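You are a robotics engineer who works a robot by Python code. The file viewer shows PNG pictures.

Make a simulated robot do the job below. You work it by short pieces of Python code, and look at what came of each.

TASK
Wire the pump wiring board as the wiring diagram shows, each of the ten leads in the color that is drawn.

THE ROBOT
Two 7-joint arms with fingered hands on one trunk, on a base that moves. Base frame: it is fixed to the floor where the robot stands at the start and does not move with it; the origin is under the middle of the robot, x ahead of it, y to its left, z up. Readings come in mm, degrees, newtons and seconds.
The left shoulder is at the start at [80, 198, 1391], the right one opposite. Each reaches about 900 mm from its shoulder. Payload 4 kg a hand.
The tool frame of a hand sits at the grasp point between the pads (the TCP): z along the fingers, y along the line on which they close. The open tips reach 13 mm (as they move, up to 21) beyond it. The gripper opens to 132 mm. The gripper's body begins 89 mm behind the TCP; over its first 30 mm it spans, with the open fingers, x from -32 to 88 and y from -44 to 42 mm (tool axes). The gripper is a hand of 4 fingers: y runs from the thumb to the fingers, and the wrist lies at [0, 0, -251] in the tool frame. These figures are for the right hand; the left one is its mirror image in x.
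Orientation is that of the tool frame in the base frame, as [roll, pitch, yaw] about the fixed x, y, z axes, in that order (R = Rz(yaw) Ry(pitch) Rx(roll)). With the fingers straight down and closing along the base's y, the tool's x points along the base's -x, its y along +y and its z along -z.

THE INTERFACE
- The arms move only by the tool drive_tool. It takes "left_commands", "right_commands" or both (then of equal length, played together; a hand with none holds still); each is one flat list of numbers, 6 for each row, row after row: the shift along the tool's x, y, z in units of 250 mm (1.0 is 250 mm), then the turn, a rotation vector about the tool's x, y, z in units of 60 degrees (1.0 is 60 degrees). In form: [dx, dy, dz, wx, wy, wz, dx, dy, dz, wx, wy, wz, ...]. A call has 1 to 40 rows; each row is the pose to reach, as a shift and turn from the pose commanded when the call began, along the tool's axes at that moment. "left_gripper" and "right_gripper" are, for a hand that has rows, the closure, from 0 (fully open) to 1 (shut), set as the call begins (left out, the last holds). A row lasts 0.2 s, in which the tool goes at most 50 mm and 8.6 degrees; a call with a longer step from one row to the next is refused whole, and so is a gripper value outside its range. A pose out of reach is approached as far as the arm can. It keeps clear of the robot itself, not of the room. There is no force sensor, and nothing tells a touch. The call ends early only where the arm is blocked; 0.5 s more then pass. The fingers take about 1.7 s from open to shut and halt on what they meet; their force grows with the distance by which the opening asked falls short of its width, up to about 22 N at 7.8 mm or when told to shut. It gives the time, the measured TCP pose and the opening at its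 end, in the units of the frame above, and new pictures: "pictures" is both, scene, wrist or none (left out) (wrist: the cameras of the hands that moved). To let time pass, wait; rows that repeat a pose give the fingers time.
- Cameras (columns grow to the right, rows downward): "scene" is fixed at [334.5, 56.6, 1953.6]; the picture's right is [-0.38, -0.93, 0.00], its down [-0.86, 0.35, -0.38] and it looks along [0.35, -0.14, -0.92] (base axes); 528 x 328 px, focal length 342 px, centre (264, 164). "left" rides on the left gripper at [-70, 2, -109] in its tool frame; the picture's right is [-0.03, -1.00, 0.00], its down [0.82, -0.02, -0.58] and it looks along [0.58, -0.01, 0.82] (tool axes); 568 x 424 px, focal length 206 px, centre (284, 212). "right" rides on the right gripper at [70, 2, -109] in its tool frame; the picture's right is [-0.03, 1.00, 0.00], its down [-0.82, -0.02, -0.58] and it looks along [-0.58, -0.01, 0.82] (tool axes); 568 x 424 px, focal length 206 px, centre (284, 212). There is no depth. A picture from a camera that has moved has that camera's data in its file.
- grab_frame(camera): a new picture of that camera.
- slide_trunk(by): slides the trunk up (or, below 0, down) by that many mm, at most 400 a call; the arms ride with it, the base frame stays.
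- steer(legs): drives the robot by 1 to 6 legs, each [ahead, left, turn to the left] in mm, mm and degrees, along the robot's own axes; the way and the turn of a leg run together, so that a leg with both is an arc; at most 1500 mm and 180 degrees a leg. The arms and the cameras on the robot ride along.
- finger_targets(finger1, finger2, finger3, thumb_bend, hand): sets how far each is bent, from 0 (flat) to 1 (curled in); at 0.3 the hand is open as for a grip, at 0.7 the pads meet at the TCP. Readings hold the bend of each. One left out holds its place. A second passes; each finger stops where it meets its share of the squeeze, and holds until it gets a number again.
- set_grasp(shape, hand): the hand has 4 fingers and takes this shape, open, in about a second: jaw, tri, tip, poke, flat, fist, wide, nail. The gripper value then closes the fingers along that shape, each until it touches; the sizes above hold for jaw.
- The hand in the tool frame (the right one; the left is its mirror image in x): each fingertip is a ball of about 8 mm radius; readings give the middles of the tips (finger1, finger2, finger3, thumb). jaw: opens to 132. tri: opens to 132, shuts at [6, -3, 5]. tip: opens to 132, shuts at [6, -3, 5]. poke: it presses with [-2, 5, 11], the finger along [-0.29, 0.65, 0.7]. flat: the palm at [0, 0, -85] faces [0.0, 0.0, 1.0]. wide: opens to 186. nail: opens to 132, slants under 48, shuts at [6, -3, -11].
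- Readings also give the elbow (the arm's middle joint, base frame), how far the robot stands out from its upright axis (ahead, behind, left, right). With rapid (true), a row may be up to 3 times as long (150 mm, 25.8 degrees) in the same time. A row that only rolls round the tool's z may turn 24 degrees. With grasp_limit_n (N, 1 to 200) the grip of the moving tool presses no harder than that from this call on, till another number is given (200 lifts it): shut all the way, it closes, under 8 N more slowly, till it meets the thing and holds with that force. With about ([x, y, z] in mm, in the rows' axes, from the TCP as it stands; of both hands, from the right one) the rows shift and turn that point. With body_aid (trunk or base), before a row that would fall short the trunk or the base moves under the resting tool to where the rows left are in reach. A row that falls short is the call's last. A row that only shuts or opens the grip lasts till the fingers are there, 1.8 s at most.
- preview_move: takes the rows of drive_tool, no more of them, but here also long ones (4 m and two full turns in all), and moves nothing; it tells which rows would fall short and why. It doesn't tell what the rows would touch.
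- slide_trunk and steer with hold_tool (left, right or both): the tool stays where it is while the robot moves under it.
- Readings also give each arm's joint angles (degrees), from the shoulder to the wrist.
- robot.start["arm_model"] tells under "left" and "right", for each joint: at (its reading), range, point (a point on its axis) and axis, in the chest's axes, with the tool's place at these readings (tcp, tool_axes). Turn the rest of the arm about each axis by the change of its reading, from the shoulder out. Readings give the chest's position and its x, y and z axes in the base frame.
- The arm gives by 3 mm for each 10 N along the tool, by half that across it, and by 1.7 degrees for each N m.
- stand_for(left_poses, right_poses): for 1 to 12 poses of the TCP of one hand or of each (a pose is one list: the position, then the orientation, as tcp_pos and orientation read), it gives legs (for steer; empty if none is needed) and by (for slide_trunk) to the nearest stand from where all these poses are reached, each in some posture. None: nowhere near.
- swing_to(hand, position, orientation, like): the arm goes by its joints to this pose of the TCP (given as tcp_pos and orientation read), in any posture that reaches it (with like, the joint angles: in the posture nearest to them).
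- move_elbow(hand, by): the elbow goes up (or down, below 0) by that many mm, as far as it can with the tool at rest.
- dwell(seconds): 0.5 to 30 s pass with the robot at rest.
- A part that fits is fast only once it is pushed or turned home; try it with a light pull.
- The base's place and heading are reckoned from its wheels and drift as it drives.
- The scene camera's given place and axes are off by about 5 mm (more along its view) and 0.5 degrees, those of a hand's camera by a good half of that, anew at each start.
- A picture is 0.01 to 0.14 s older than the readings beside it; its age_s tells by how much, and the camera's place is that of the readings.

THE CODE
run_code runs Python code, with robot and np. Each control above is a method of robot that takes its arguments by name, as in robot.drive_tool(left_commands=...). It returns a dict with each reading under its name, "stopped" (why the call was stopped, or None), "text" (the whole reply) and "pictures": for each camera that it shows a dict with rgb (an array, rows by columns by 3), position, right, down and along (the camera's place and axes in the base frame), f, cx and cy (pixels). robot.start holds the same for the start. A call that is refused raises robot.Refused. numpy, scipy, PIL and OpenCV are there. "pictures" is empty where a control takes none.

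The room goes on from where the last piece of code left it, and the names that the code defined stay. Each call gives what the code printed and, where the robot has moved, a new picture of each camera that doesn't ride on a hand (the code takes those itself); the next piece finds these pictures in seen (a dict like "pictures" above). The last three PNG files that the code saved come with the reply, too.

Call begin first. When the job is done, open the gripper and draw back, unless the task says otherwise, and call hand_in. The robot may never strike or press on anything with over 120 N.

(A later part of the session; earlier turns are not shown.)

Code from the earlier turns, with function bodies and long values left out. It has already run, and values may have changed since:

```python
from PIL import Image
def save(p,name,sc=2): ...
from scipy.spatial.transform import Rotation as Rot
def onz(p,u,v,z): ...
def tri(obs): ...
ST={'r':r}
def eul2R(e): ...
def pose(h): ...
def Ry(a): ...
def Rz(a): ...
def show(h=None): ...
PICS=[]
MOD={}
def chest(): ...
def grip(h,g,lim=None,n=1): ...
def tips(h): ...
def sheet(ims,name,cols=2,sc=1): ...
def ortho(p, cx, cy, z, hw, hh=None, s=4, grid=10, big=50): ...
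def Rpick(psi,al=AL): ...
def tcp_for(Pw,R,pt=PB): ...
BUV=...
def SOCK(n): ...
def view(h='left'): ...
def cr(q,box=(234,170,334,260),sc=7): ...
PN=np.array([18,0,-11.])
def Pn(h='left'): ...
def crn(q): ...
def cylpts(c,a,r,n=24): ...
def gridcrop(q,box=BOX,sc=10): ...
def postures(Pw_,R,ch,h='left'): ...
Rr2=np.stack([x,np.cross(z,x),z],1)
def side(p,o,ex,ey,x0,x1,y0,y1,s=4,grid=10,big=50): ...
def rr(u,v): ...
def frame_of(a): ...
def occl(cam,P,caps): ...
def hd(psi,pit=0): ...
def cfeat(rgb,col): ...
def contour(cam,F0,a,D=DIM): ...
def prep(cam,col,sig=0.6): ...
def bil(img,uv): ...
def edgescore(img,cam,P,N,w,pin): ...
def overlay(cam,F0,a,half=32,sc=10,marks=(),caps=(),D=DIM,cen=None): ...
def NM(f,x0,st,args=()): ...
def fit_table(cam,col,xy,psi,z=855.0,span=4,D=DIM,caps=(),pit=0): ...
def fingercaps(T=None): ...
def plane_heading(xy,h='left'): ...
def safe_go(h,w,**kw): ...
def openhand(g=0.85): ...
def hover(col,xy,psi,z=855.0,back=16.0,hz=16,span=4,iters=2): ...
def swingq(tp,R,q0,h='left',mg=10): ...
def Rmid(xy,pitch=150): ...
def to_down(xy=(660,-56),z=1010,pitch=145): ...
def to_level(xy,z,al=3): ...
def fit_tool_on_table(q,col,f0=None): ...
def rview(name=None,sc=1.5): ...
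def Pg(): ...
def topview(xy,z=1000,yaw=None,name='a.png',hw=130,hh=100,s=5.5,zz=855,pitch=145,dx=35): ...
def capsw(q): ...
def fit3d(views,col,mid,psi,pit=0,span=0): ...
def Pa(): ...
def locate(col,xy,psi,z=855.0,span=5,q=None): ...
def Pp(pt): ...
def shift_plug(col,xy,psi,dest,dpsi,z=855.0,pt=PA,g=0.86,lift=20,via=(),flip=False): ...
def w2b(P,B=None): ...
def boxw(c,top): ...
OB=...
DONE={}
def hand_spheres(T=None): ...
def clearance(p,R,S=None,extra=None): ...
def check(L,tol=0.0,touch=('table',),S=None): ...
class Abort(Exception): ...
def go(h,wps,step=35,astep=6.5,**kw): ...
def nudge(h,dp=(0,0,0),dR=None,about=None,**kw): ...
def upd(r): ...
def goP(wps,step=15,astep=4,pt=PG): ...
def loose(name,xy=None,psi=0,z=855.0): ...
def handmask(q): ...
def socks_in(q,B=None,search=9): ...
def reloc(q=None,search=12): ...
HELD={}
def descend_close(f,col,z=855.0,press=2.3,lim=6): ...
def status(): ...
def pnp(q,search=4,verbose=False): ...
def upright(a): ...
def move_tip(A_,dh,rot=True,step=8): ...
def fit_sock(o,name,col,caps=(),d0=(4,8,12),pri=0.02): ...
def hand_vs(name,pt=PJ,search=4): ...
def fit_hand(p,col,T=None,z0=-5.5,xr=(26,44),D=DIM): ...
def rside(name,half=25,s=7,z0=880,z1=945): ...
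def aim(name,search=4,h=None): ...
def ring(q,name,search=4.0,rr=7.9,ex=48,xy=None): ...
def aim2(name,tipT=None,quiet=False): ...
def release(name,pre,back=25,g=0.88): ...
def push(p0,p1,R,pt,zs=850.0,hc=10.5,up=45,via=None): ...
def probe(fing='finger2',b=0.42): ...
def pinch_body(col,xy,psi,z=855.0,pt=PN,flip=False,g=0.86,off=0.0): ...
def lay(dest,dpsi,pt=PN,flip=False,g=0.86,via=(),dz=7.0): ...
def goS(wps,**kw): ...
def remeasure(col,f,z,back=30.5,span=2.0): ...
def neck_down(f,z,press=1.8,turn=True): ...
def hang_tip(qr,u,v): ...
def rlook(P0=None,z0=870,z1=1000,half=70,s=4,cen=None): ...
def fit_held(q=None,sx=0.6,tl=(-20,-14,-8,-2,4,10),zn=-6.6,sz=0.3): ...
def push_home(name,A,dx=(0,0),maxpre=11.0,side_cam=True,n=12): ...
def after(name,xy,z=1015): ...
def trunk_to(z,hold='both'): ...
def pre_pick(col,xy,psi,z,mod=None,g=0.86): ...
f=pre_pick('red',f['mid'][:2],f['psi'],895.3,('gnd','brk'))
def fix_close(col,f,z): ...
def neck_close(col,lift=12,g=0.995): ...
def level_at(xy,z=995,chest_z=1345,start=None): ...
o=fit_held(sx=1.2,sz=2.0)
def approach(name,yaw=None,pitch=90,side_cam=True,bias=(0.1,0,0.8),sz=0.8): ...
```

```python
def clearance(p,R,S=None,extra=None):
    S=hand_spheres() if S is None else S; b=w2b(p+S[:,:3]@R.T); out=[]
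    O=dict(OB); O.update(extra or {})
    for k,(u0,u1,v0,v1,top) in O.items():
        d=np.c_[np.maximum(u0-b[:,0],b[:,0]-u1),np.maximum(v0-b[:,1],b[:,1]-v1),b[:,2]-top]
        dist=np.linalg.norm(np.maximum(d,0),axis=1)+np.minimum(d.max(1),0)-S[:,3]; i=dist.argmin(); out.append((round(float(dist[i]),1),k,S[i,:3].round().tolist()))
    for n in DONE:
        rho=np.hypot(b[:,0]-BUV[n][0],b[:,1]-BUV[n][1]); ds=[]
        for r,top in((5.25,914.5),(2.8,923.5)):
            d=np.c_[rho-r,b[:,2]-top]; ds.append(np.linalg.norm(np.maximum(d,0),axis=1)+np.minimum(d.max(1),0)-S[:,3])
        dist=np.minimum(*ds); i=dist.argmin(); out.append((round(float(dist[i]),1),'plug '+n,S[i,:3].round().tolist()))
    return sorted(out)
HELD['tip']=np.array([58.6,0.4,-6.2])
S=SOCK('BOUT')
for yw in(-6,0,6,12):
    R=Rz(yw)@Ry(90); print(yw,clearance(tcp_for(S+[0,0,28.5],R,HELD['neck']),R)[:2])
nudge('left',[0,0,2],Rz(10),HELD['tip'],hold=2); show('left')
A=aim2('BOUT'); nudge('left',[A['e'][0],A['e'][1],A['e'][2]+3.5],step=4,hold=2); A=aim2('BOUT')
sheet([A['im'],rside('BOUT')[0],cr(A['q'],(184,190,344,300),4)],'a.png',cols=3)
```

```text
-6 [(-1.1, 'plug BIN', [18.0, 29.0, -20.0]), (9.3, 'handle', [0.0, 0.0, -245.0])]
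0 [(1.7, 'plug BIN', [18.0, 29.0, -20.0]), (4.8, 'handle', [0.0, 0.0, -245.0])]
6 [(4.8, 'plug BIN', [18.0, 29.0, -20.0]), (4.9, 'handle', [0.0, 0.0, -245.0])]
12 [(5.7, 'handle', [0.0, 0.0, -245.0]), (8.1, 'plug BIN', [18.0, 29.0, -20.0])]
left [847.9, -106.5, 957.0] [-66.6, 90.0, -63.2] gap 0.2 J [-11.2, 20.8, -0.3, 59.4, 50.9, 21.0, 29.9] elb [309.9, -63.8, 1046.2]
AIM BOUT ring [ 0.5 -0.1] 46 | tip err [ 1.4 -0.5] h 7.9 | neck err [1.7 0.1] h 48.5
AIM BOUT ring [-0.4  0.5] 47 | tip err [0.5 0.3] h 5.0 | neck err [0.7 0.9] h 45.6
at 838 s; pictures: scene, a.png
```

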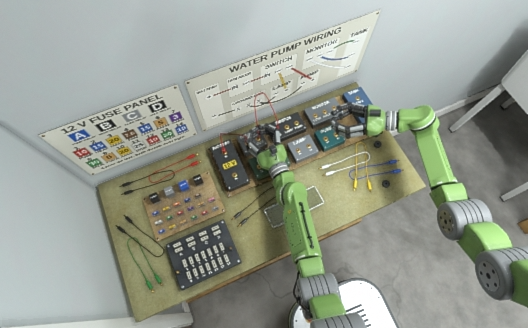

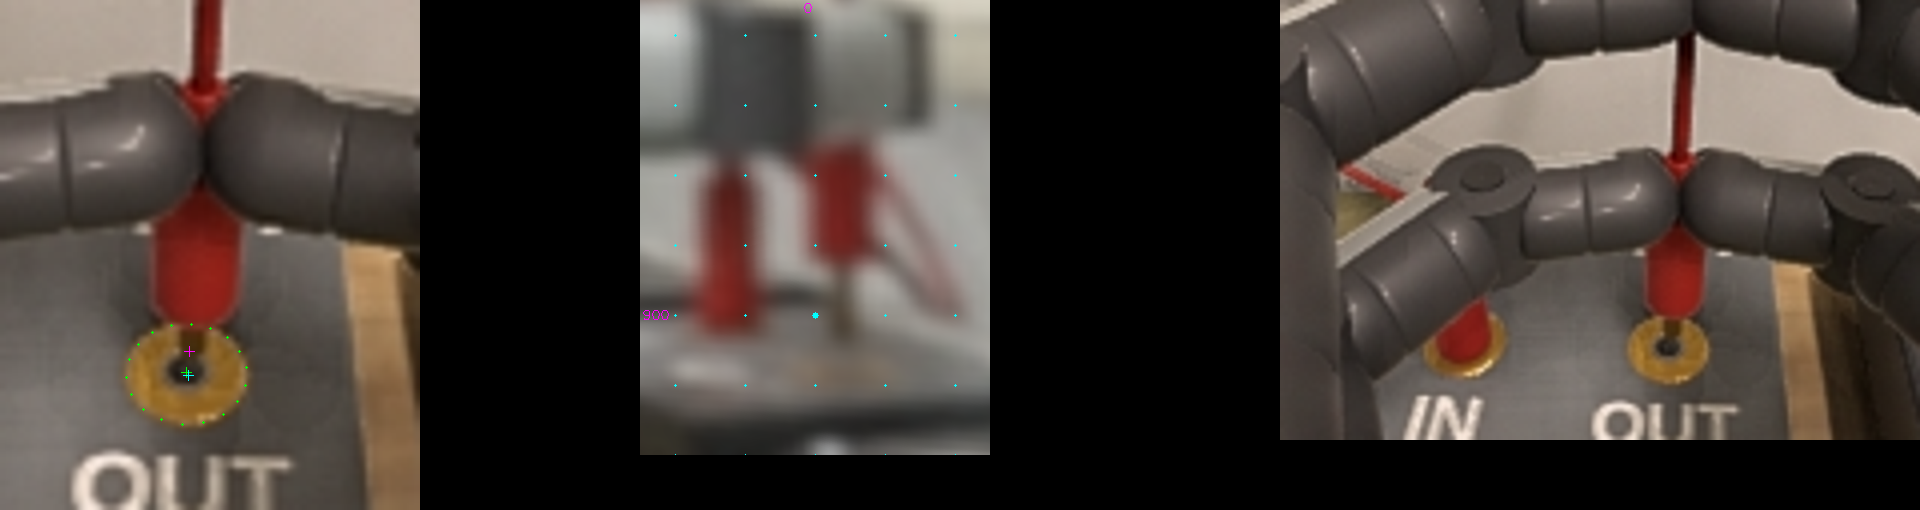

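```python
def push_home(name,A,dx=(0,0),maxpre=11.0,side_cam=True,n=13):
    dx=np.array(dx,float)
    if np.linalg.norm(A['e'][:2]+dx)>0.6: nudge('left',[A['e'][0]+dx[0],A['e'][1]+dx[1],0],step=3,hold=2); A=aim2(name)
    h0=-A['en'][2]; ht=-A['e'][2]; hin=h0-ht            # neck height when the tip is level with the socket
    cmd=h0; ims=[]; hs=[]; ok=False
    nudge('left',[0,0,-(ht+2.0)],step=2,hold=2); cmd-=ht+2.0; A=aim2(name,quiet=True); ims.append(A['im'])
    for k in range(n):
        h=-A['en'][2]; pre=h-cmd; depth=hin-h; hs.append(h)
        print('k',k,'depth',round(depth,1),'neck h',round(h,1),'pre',round(pre,1),'neck err',A['en'][:2].round(1))
        if depth<2.2 and pre>5.5: print('NOT ENTERING'); break
        if depth>10.8 and len(hs)>1 and abs(hs[-1]-hs[-2])<0.5 and pre>9.5: print('HOME'); ok=True; break
        dxy=np.clip(A['en'][:2]*(0.25 if depth<2.5 else 0.6),-1.8,1.8); dz=float(np.clip(maxpre-pre,0,3))
        nudge('left',[dxy[0],dxy[1],-dz],step=3,hold=2); cmd-=dz; A=aim2(name,quiet=True)
        if k==2: ims.append(A['im'])
    ims.append(A['im'])
    if side_cam: ims.append(rside(name)[0])
    sheet(ims,'a.png',cols=4); ST['pre']=-A['en'][2]-cmd; A['ok']=ok; return A
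R=pose('left')[1]; nudge('left',[0,0,0],Rot.from_rotvec(R[:,1]*np.radians(3)).as_matrix(),HELD['tip'],hold=2)
print(clearance(*pose('left'))[:3]); A=aim2('BOUT')
A=push_home('BOUT',A)
```

```text
[(10.7, 'plug BIN', [18.0, 29.0, -20.0]), (31.3, 'plug SIN', [18.0, -37.0, -33.0]), (33.7, 'gnd', [26.0, -37.0, -90.0])]
AIM BOUT ring [ 0.5 -1.1] 42 | tip err [2.  0.2] h 4.1 | neck err [0.  0.6] h 44.6
AIM BOUT ring [ 2.4 -1.6] 48 | tip err [-0.5  0.4] h 5.4 | neck err [-2.4  1. ] h 45.9
k 0 depth 1.2 neck h 39.3 pre 0.8 neck err [-2.9  1.2]
k 1 depth 3.6 neck h 37.0 pre 1.4 neck err [-2.8  0.1]
k 2 depth 5.0 neck h 35.6 pre 3.0 neck err [-1.3 -0. ]
k 3 depth 6.0 neck h 34.5 pre 5.0 neck err [-1.5 -0.6]
k 4 depth 6.7 neck h 33.8 pre 7.3 neck err [-0.7 -0.4]
k 5 depth 10.8 neck h 29.7 pre 6.2 neck err [-1.5  0.5]
k 6 depth 11.0 neck h 29.5 pre 9.0 neck err [-0.8  0.3]
k 7 depth 11.0 neck h 29.6 pre 11.0 neck err [-0.7  0.2]
HOME
at 847 s; pictures: scene, a.png
```

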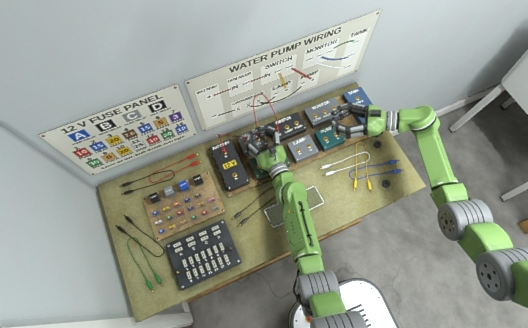

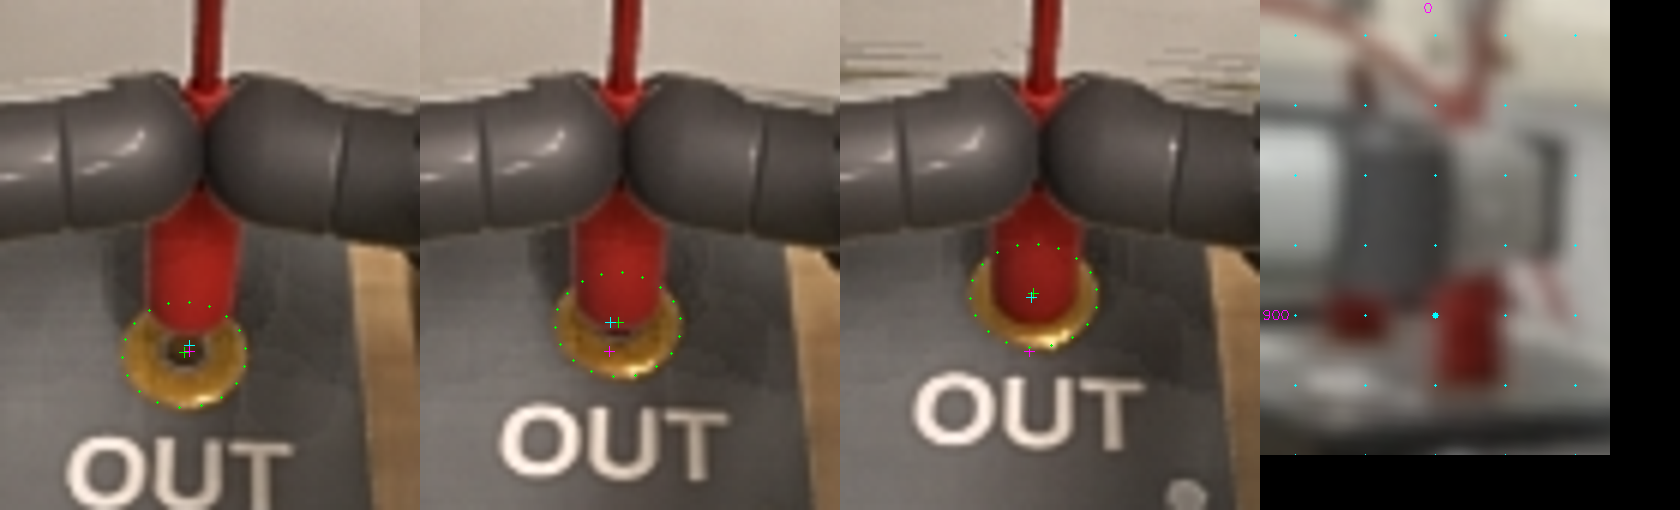

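```python
im,q=after('BOUT',(690,-60)); show('left')
sheet([im,ortho(q,830,-80,893,140,100,3.5)],'a.png'); save(q,'b.png')
```

```text
swing [  -3.   -6.   52.   77.   34. -106.  124.] -> [-2.4, -8.0, 56.1, 73.5, 33.4, -104.8, 122.9]
left [708.2, -61.5, 1021.0] [-179.8, 34.7, 177.1] gap 16.3 J [-2.4, -8.0, 56.1, 73.4, 33.4, -104.8, 122.8] elb [284.2, -38.0, 1101.0]
at 856 s; pictures: scene, a.png, b.png
```

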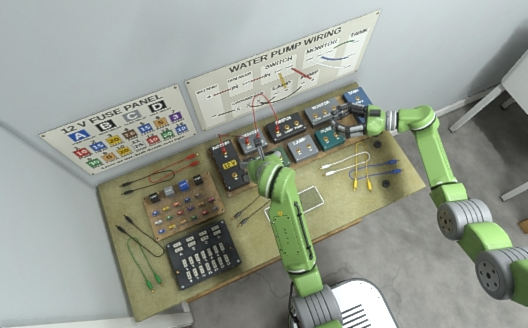

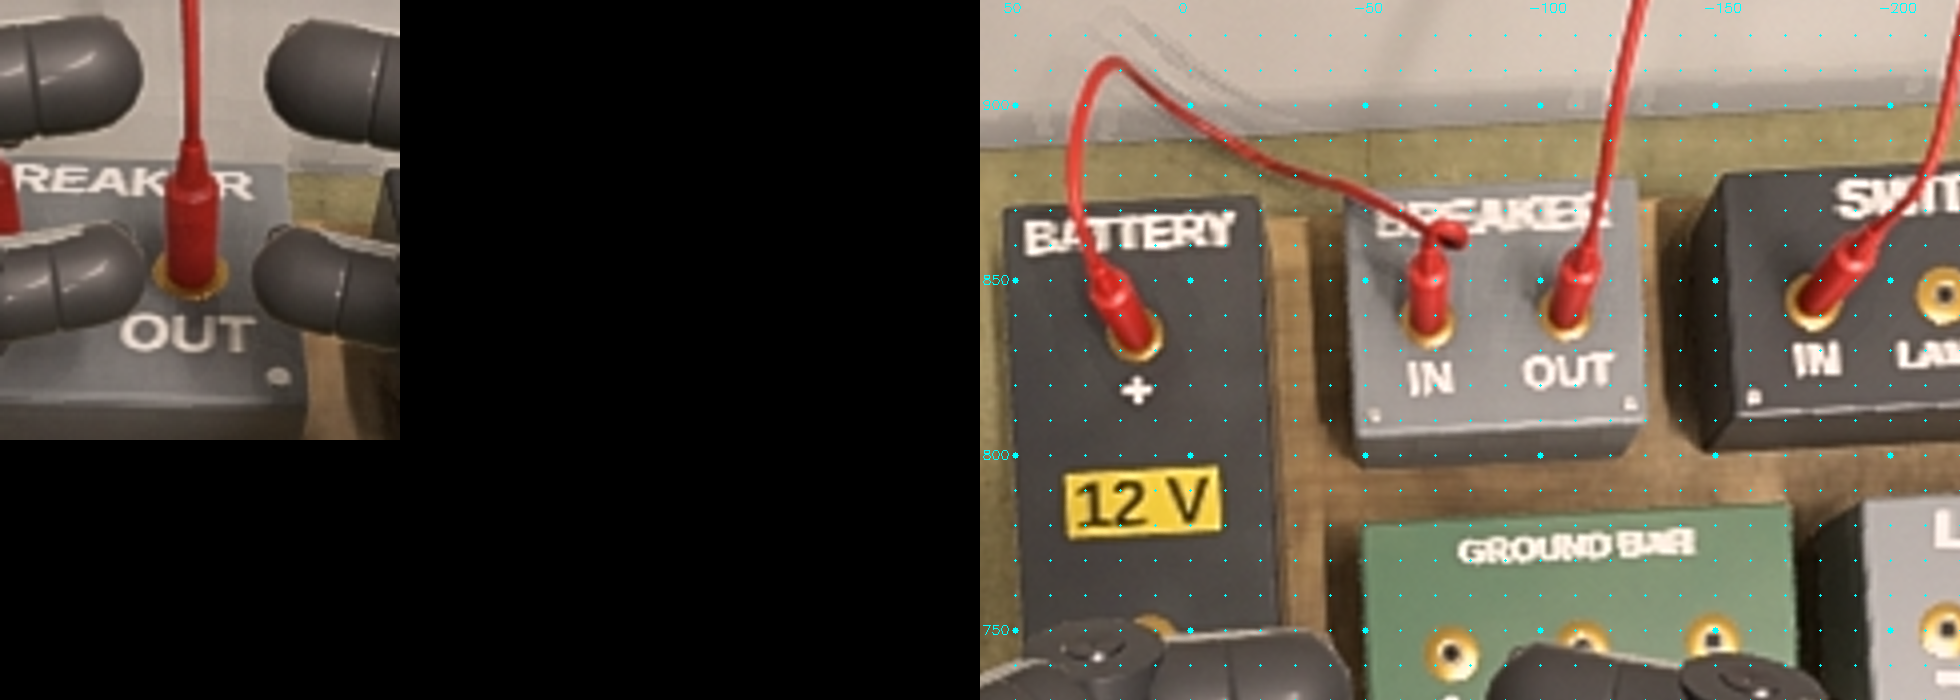

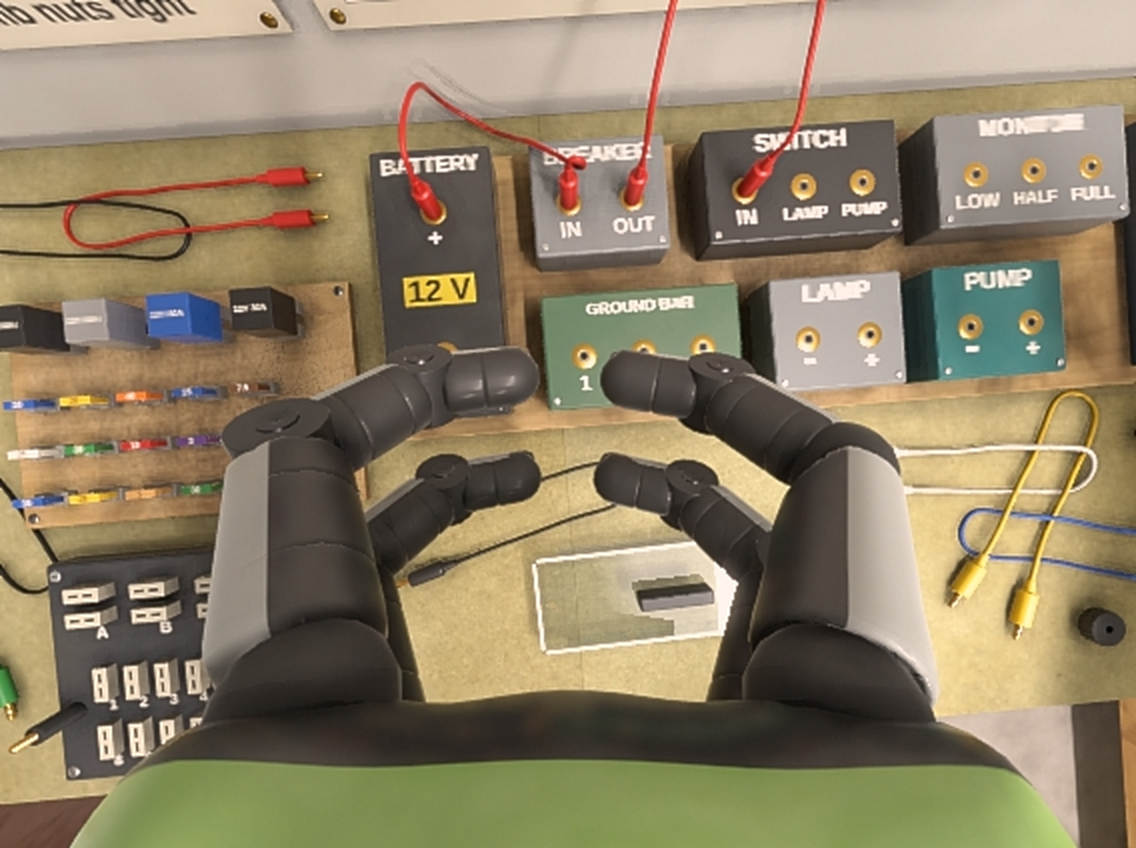

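```python
print(safe_go('right',[(np.array([730,-430,1030.]),Rz(-8)@Rr2),(np.array([680,-500,1060.]),Rz(-15)@Rr2)],step=30))
xy=(600,150); goP([([640,50,1040],Rmid((640,50),145)),([560,230,1040],Rmid((560,230),145))],step=25,astep=6,pt=PN); show('left')
upd(robot.dwell(seconds=0.5)); q=view(); save(q,'b.png'); Image.fromarray(ortho(q,680,340,853,130,200,3)).save('a.png')
print(MOD['left']['pt'][0],chest()[0])
```

```text
pose err [-2.9 -0.8  1.2] 0.1 []
True
left [576.6, 240.1, 1039.8] [-179.7, 35.2, -146.6] gap 16.3 J [33.7, -19.1, 63.5, 82.5, 37.0, -111.9, 126.4] elb [229.5, 12.9, 1091.0]
[ 78.1 197.8 100.2] [  79.2 -230.  1345.2]
at 862 s; pictures: scene, b.png, a.png
```

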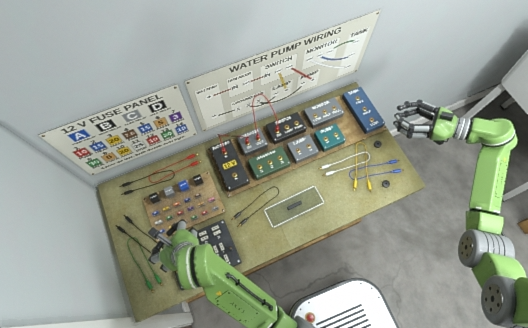

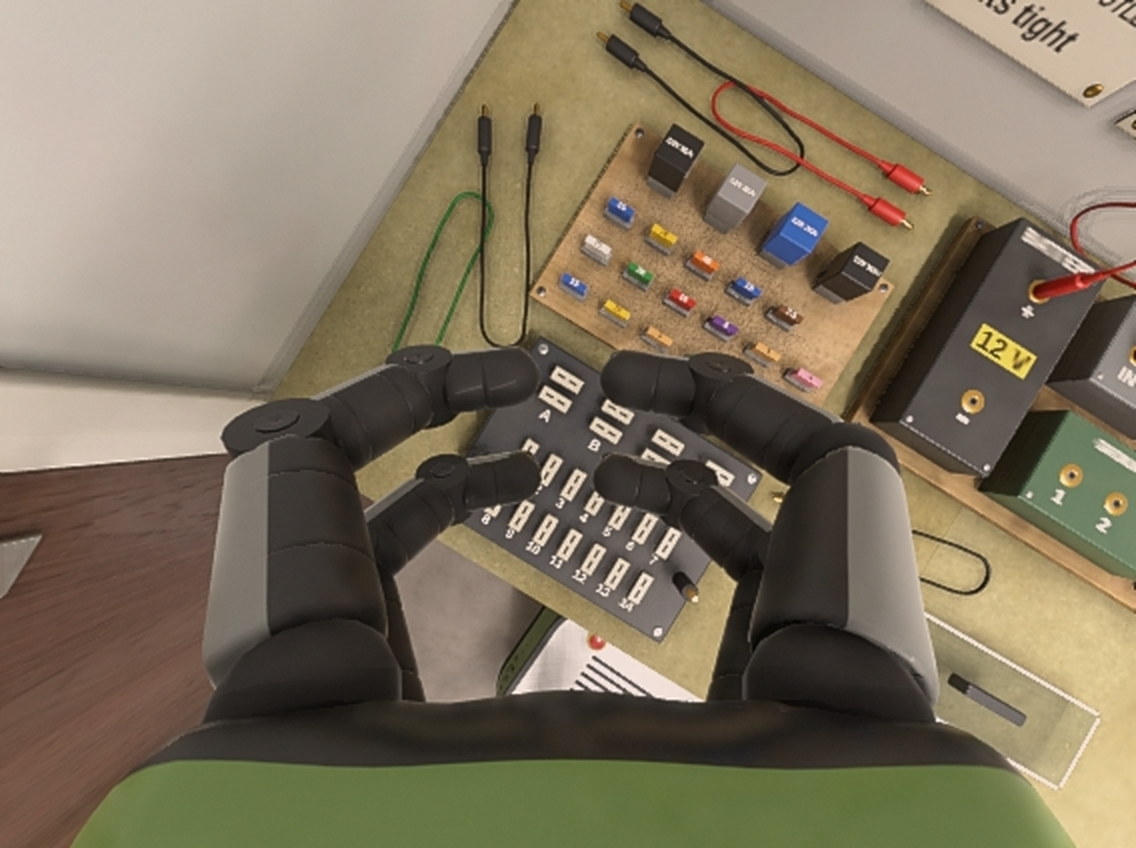

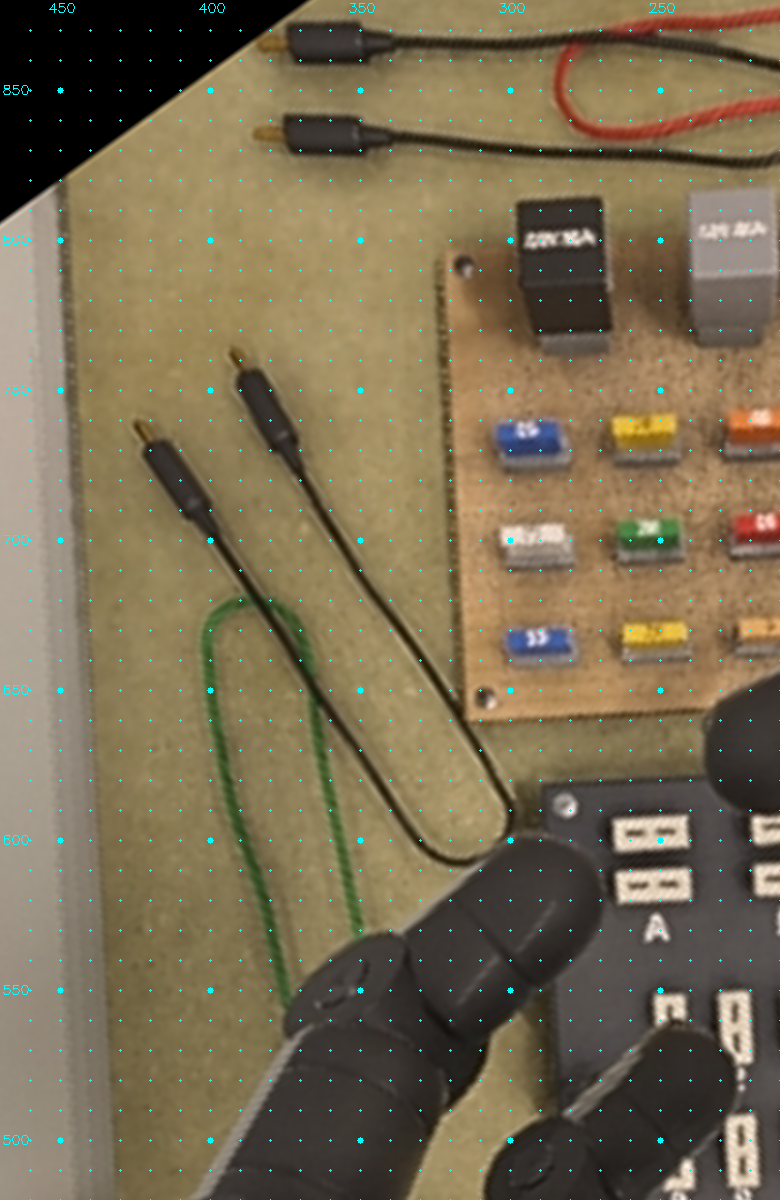

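```python
trunk_to(1390)
goS([([500,320,985],Rpick(195,-10))],step=25,astep=6,pt=PN); show('left'); upd(robot.dwell(seconds=0.5))
q=view(); Image.fromarray(ortho(q,540,350,855,100,80,5)).save('a.png')
g1=locate('green',(526,338),195,q=q); g2=locate('green',(518,367),195,q=q)
```

```text
chest z 1387.4
left [518.2, 325.3, 977.5] [179.8, 10.1, -164.9] gap 16.3 J [47.7, 2.3, 55.2, 51.7, 49.0, -124.8, 102.8] elb [270.2, 91.4, 1160.2]
loc [528.6  337.41 855.  ] 198.1 54.8
loc [521.37 365.94 855.  ] 195.3 52.0
at 866 s; pictures: scene, a.png
```

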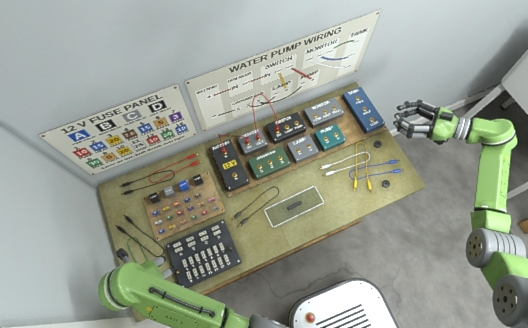

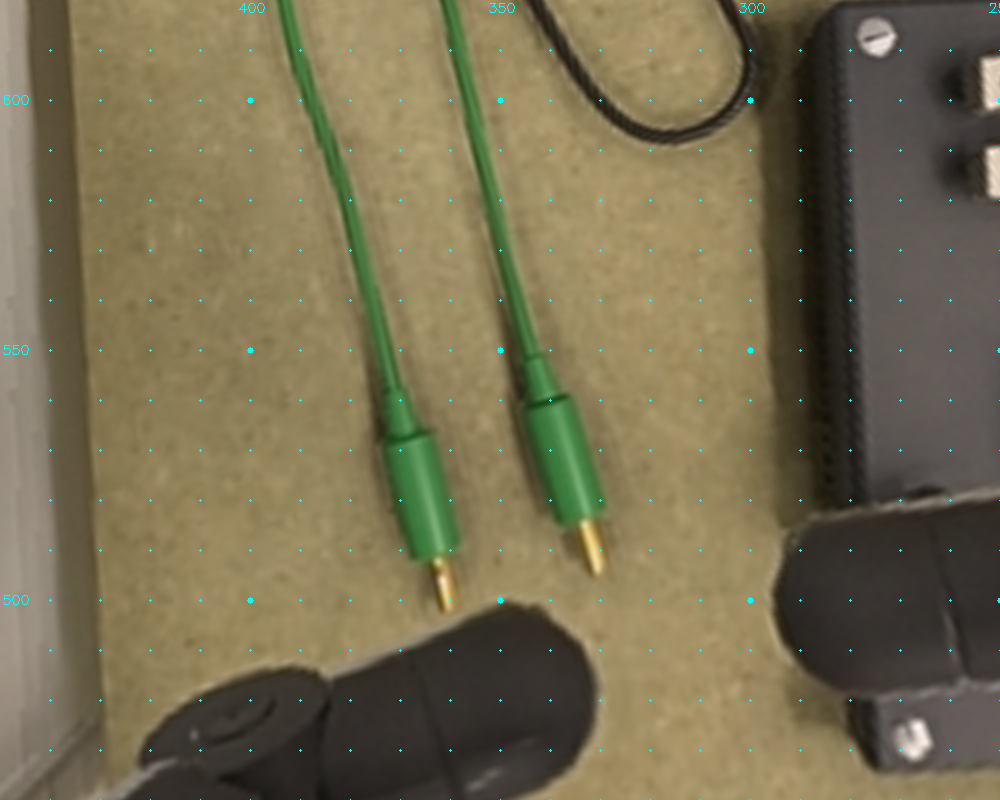

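```python
def unprobe(g=0.86):
    upd(robot.set_grasp(shape='nail',hand='left')); grip('left',g,200); upd(robot.dwell(seconds=1.0)); tips('left')
pt=probe()
m=(g1['mid']+g2['mid'])[:2]/2-hd(196.5)[:2]*7
q0=push(m,m+hd(106.5)[:2]*25,Rpick(106.5,0),pt,via=[([m[0],m[1],965],Rpick(150,0))])
unprobe()
goS([([530,335,940],Rpick(150,0)),([540,340,930],Rpick(198,0))],step=25,astep=7,pt=PN); upd(robot.dwell(seconds=0.5))
q=view(); Image.fromarray(ortho(q,540,350,855,100,80,5)).save('a.png')
g1=locate('green',g1['mid'][:2],198,q=q)
```

```text
fingers 17.3 [0.71, 0.42, 0.71, 0.57] [[-18.5, 16.3, -11.5], [18.2, 53.4, 5.1], [18.0, -15.2, -9.2], [-17.6, -15.5, -11.5]]
probe down [530.44 351.85 859.63]
pushed [525.45 375.96 860.92]
nail 17.3 [0.7, 0.7, 0.7, 0.55] [[-17.5, 16.5, -11.3], [18.2, 17.7, -11.7], [17.9, -16.9, -10.3], [-17.8, -17.2, -10.1]]
loc [527.94 339.63 855.  ] 198.0 48.1
at 894 s; pictures: scene, a.png
```

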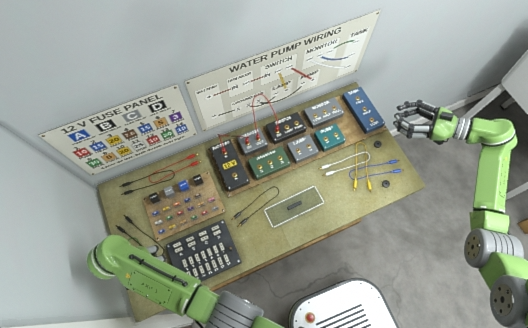

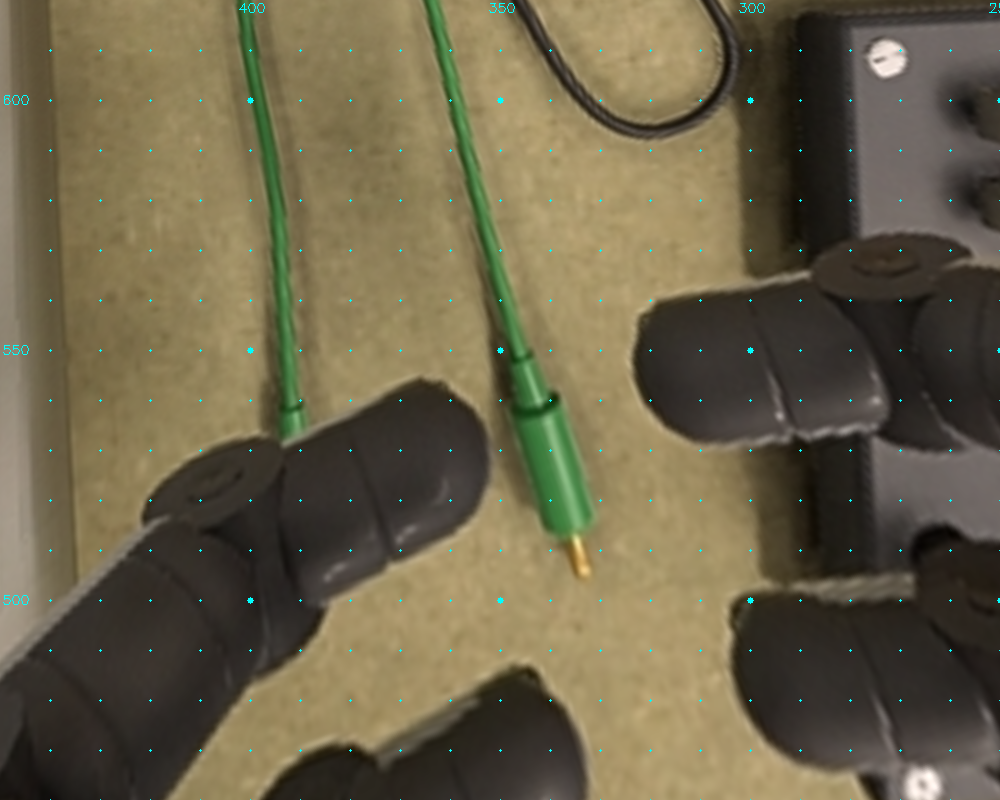

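```python
f=pre_pick('green',g1['mid'][:2],g1['psi'],855.2)
print(clearance(*pose('left'))[:4]); sheet([f['im0'],f['im']],'a.png')
```

```text
fit [527.21 337.97 855.2 ] 195.8 score 43.7 err [ 1.54 -1.08] -2.3
fit [527.1  336.98 855.2 ] 195.7 score 46.1 err [0.12 1.25] 0.3
down [546.66 344.34 856.83]
fit [525.72 338.09 855.2 ] 195.8 score 44.2 err [-0.93 -0.24] 0.5
left [564.0, 349.1, 845.8] [-179.9, -0.1, -164.6] gap 18.1 J [43.7, 36.1, 20.8, 24.5, 29.7, -97.4, 91.6] elb [347.2, 147.0, 1181.2]
[(-1.8, 'table', [18.0, -17.0, -10.0]), (4.7, 'fpanel', [18.0, -46.0, -33.0]), (20.5, 'fsock', [18.0, -54.0, -47.0]), (29.2, 'stud2', [18.0, -54.0, -47.0])]
at 900 s; pictures: scene, a.png
```

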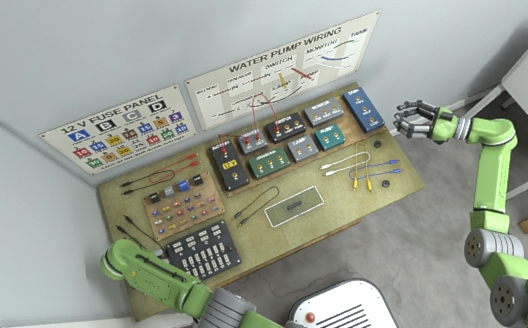

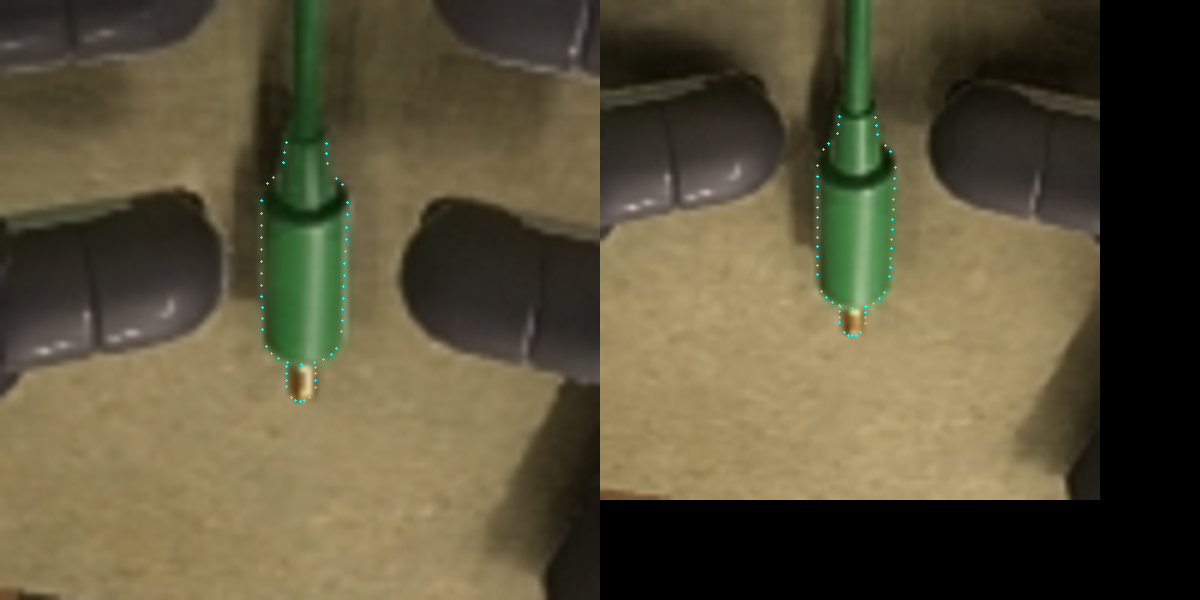

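```python
fix_close('green',f,855.2)
im=np.array(Image.open('a.png'))
goP([([500,335,930],Rpick(196,-10)),([470,320,985],Rpick(200,-25))],step=10,astep=4,pt=PN); show('left')
upd(robot.dwell(seconds=0.5)); q=view(); save(q,'b.png')
```

```text
nail 0.2 [0.75, 0.75, 0.75, 0.84] [[-18.2, 4.4, -9.7], [18.0, 7.2, -11.5], [18.6, -8.0, -11.2], [-18.0, -7.7, -10.2]]
nail 0.2 [0.75, 0.75, 0.75, 0.84] [[-18.2, 4.4, -9.7], [18.1, 6.9, -10.9], [17.8, -6.5, -10.8], [-18.0, -7.7, -10.2]]
held: front,y,tilt,yaw,z [50.59 -2.15  0.86  4.28 -6.6 ] tip [62.46  1.17 -5.93] 44.1
left [488.7, 324.9, 983.2] [179.6, 25.4, -160.0] gap 0.2 J [54.8, -15.5, 60.1, 68.7, 50.4, -111.9, 95.1] elb [216.7, 46.9, 1121.6]
at 910 s; pictures: scene, a.png, b.png
```

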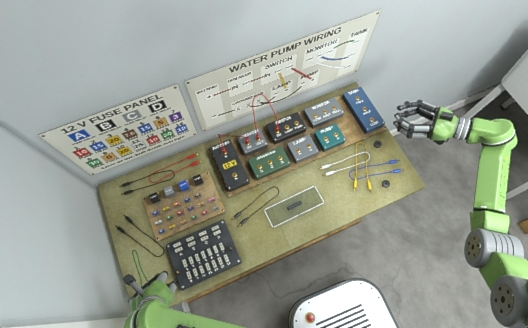

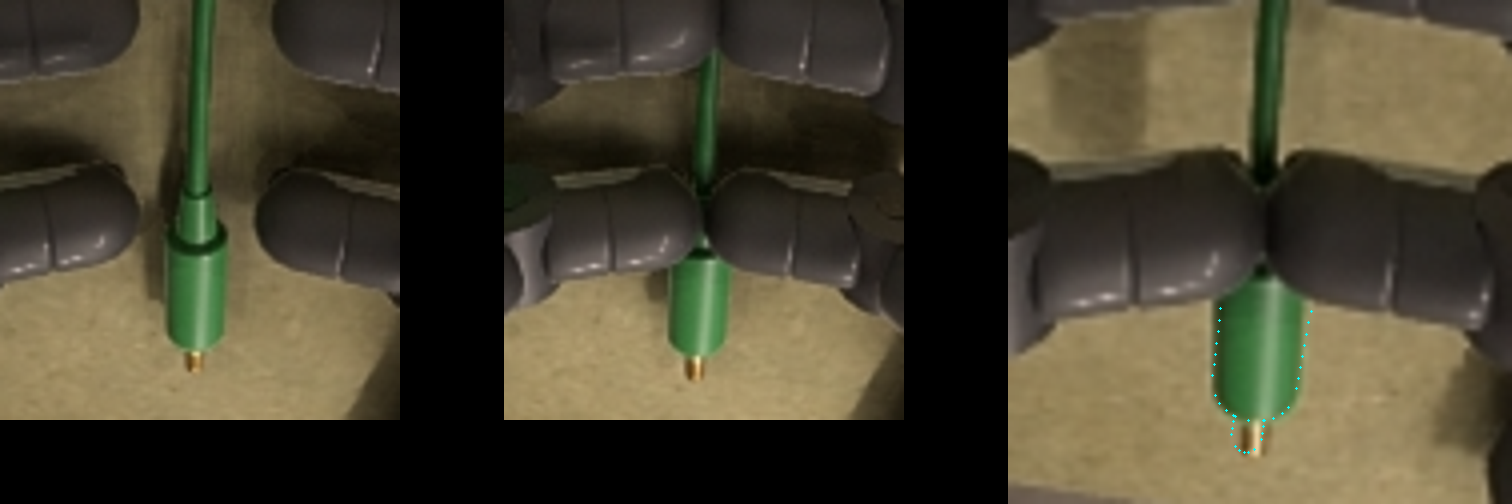

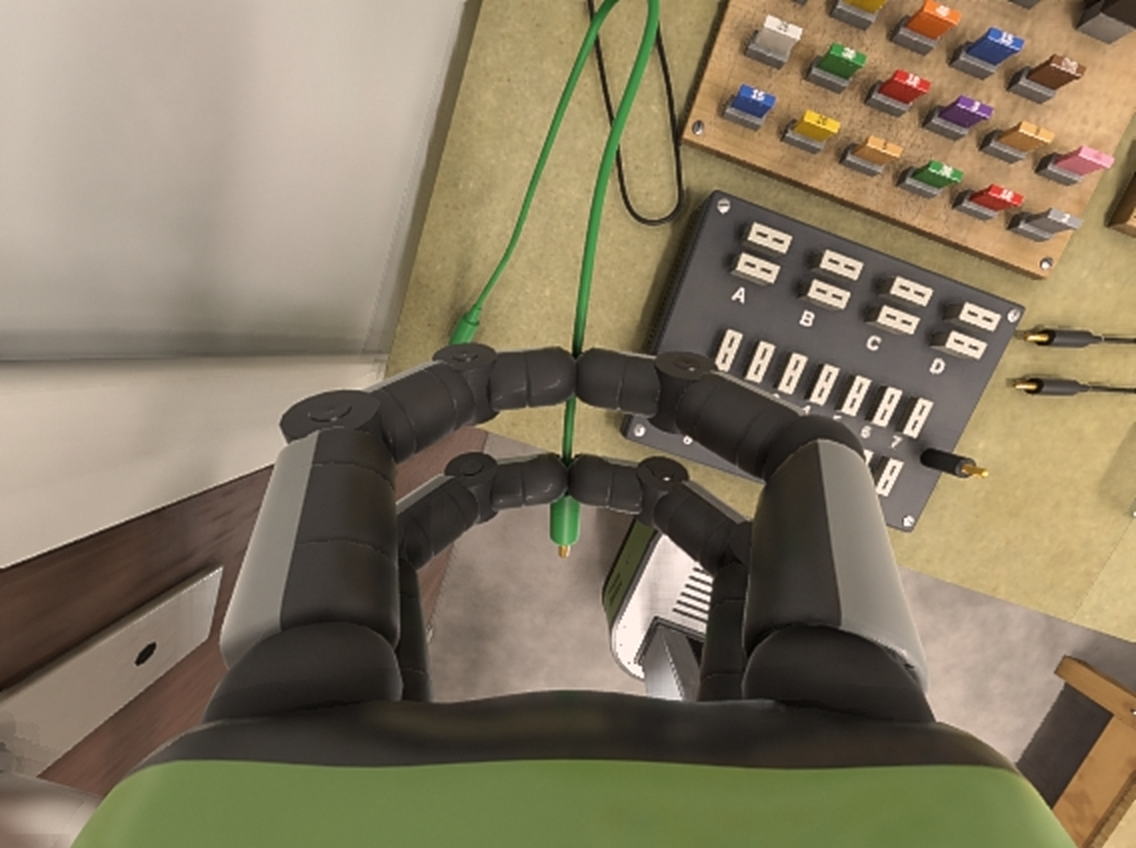

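```python
goS([([500,340,1080],Rmid((500,340),135)),([520,345,1170],Rmid((520,345),128)),([545,335,1245],Rmid((545,335),122))],step=12,astep=4,pt=PN); show('left')
upd(robot.dwell(seconds=1.0)); q1=view()
goS([([620,150,1250],Rmid((620,150),125)),([640,-30,1250],Rmid((640,-30),128))],step=14,astep=3,pt=PN); show('left')
upd(robot.dwell(seconds=1.0)); q2=view(); qr,imr=rview()
sheet([q1['rgb'],q2['rgb'],imr],'a.png',sc=1.4)
```

```text
left [559.4, 347.5, 1255.8] [-180.0, 57.8, -136.7] gap 0.2 J [44.1, -13.1, 74.8, 81.8, 32.8, -103.2, 122.0] elb [249.1, 54.8, 1167.5]
left [660.8, -28.0, 1256.0] [179.6, 52.0, 179.9] gap 0.2 J [1.2, -20.8, 85.4, 82.7, 39.6, -117.1, 128.7] elb [266.0, -31.5, 1174.6]
at 929 s; pictures: scene, a.png
```

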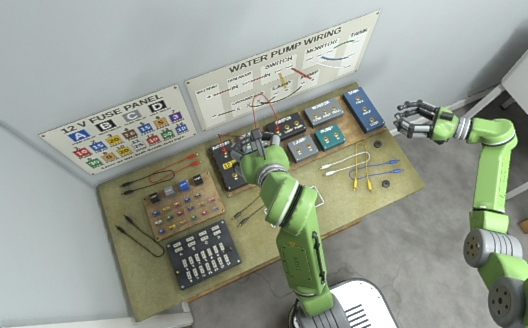

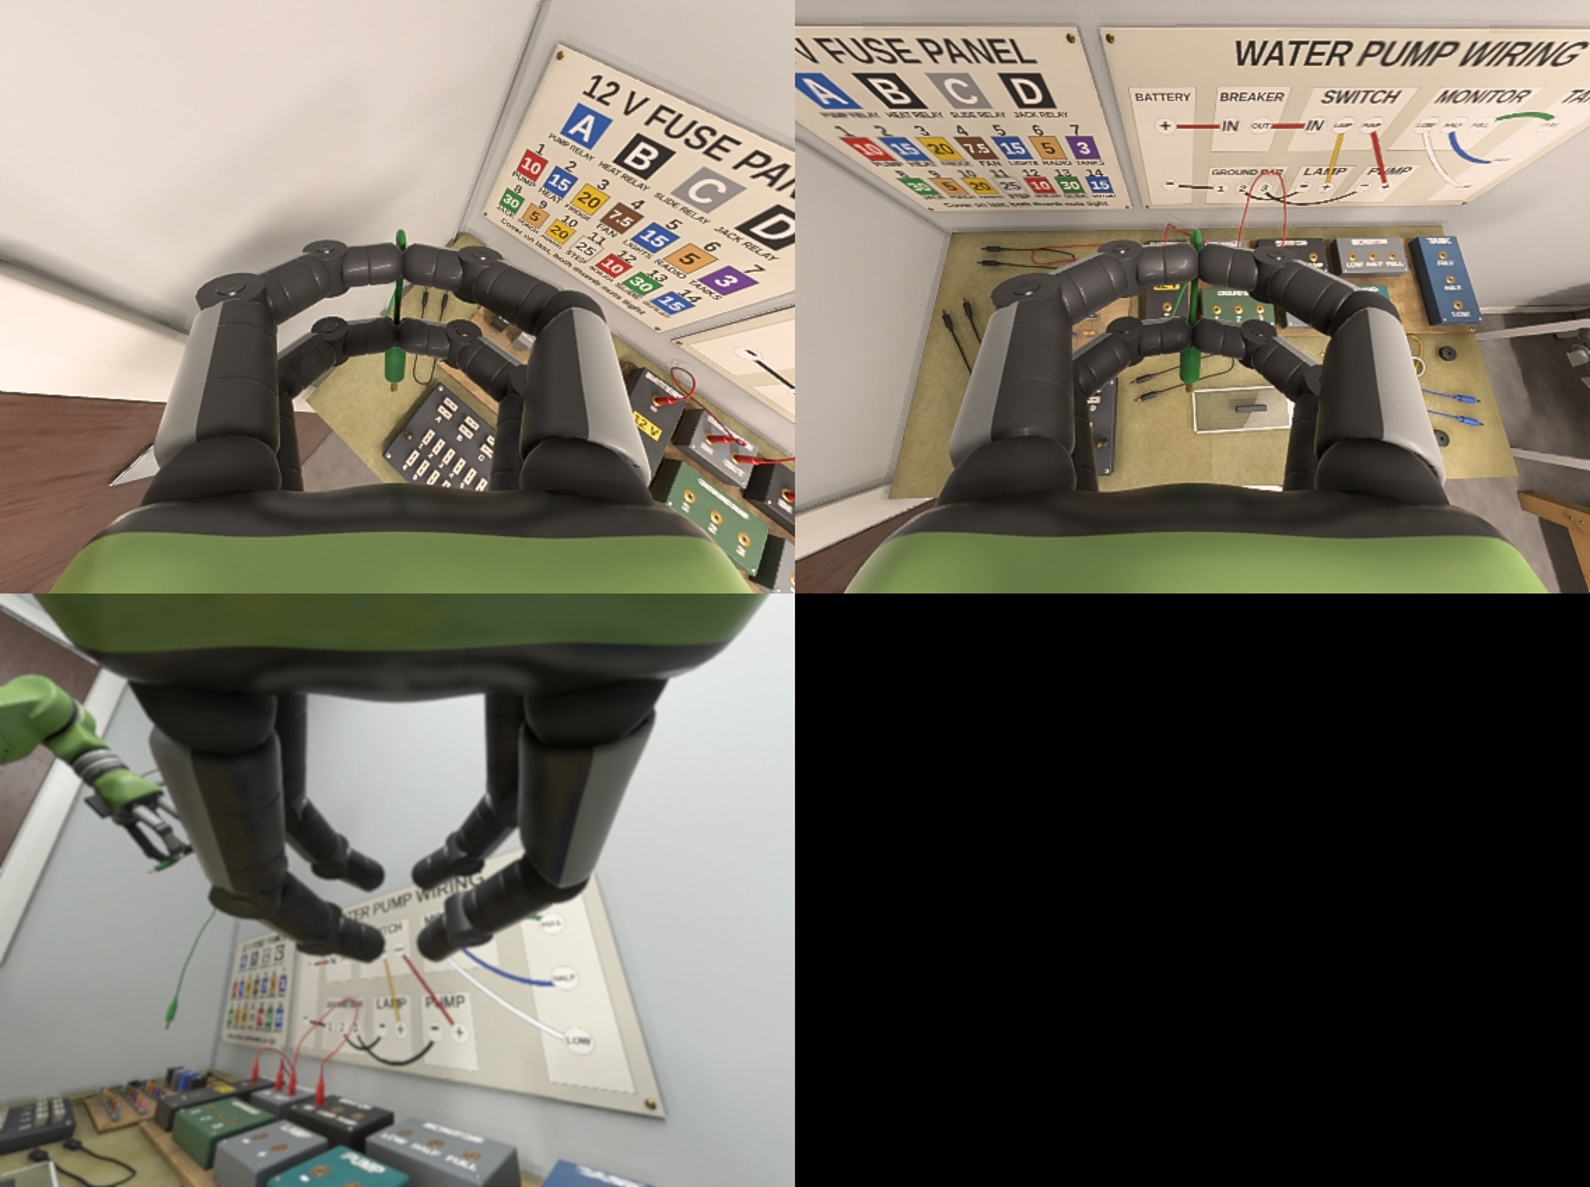

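```python
Rr=eul2R([-180.0,35.0,154.9]); cp=np.array([486.2,-189.2,1010.1])+Rr@[-70,2,-109]
old=[p for p in PICS if np.linalg.norm(np.array(p['position'])-cp)<4][-1]
print(tri([(old,504,165),(q2,517.9,352.1)]))
print('floor',onz(old,504,165,0),onz(q2,517.9,352.1,0))
print('chair leg',onz(old,493,138,0))
T=hang_tip(qr,168/1.4,(1030-593)/1.4); print(T,T-Pn())
```

```text
(array([  164.56, -1622.69,  -171.96]), [array([0.7, 0.1]), array([-0.7, -0.4])])
floor [  208.18 -1430.87     0.  ] [  212.86 -1449.04     0.  ]
chair leg [  371.4  -1434.62     0.  ]
[689.97 -26.95 988.15] [  48.61    1.29 -259.3 ]
at 929 s; pictures: none, as the robot has not moved
```

```python
r=upd(robot.steer(legs=[[34,-289,0.4]])); print(r['robot x, y, heading'],r['chest position']); show()
upd(robot.dwell(seconds=2.0))
q=view(); Image.fromarray(ortho(q,800,-380,890,180,120,3.5)).save('a.png')
print({k:(v-SOCK(k))[:2].round(1) for k,v in socks_in(q,search=12).items()})
```

```text
[107.5, -510.3, -0.2] [110.0, -505.1, 1370.1]
left [691.3, -298.2, 1255.1] [179.9, 52.1, -179.5] gap 0.2 J [1.2, -20.8, 85.3, 82.8, 39.6, -116.9, 128.6] elb [295.3, -308.2, 1172.8]
right [709.3, -770.1, 1060.8] [-179.5, 75.3, -134.9] gap 11.9 J [34.6, -5.1, 41.7, 66.7, -137.4, 99.8, -15.1] elb [281.4, -772.4, 1088.4]
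{}
at 934 s; pictures: scene, a.png
```

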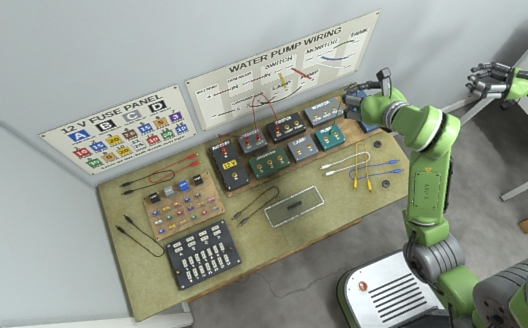

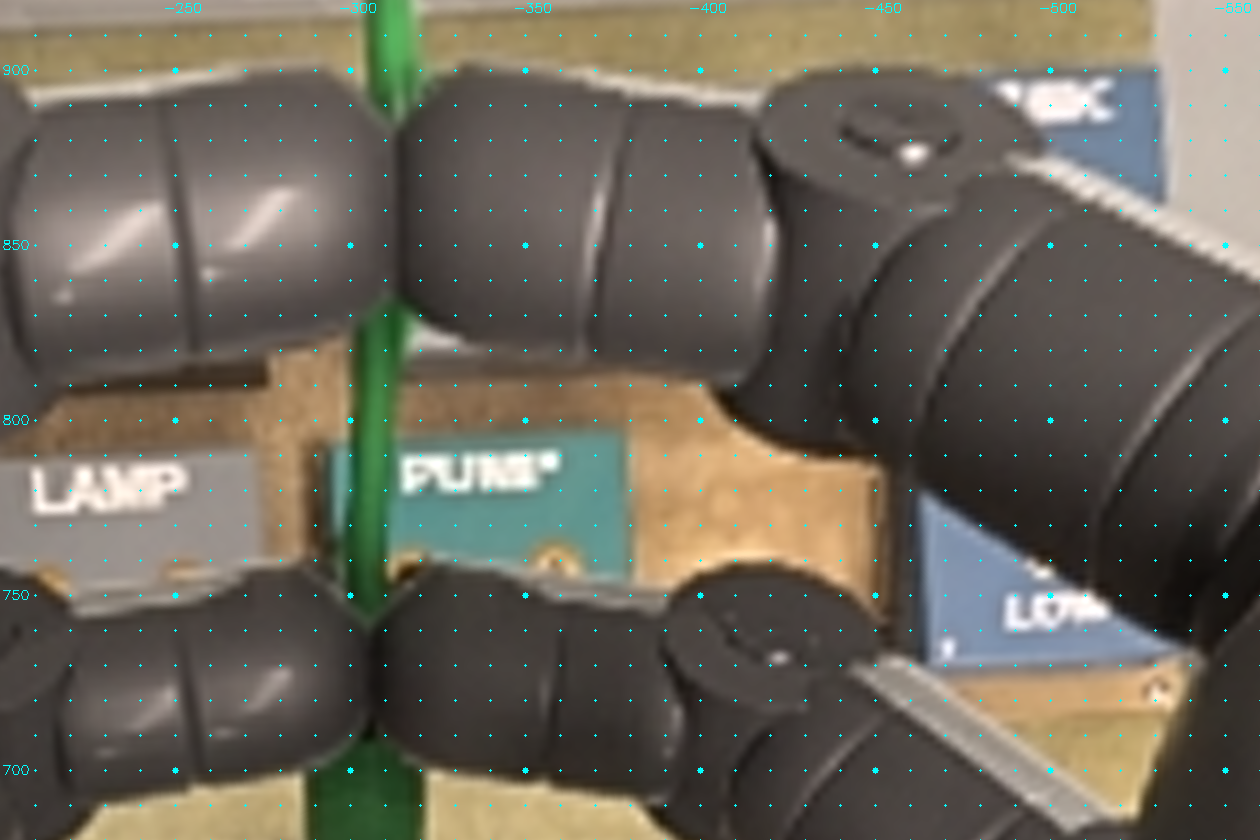

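```python
print(safe_go('right',[(np.array([720,-690,1040.]),Rz(0)@Rr2)],step=30)); show('right')
R=pose('left')[1]
goS([([687,-318,1185],R)],step=10,pt=PN); upd(robot.dwell(seconds=1.5)); ims=[rlook(cen=(735,-320,0))]
goS([([687,-318,1152],R)],step=8,pt=PN); upd(robot.dwell(seconds=1.0)); ims.append(rlook(cen=(735,-320,0)))
q=view(); ims.append(q['rgb']); reloc(q); show('left')
sheet(ims,'a.png',cols=3)
```

```text
True
right [720.3, -690.0, 1039.7] [179.1, 75.5, -121.6] gap 11.9 J [25.5, 2.6, 36.9, 58.8, -138.2, 105.3, -23.8] elb [313.6, -767.4, 1095.2]
reloc: too few []
left [705.7, -317.9, 1159.4] [179.6, 52.1, -179.6] gap 0.2 J [-1.6, -25.5, 71.7, 87.8, 28.2, -98.4, 121.5] elb [260.8, -315.1, 1128.0]
at 942 s; pictures: scene, a.png
```

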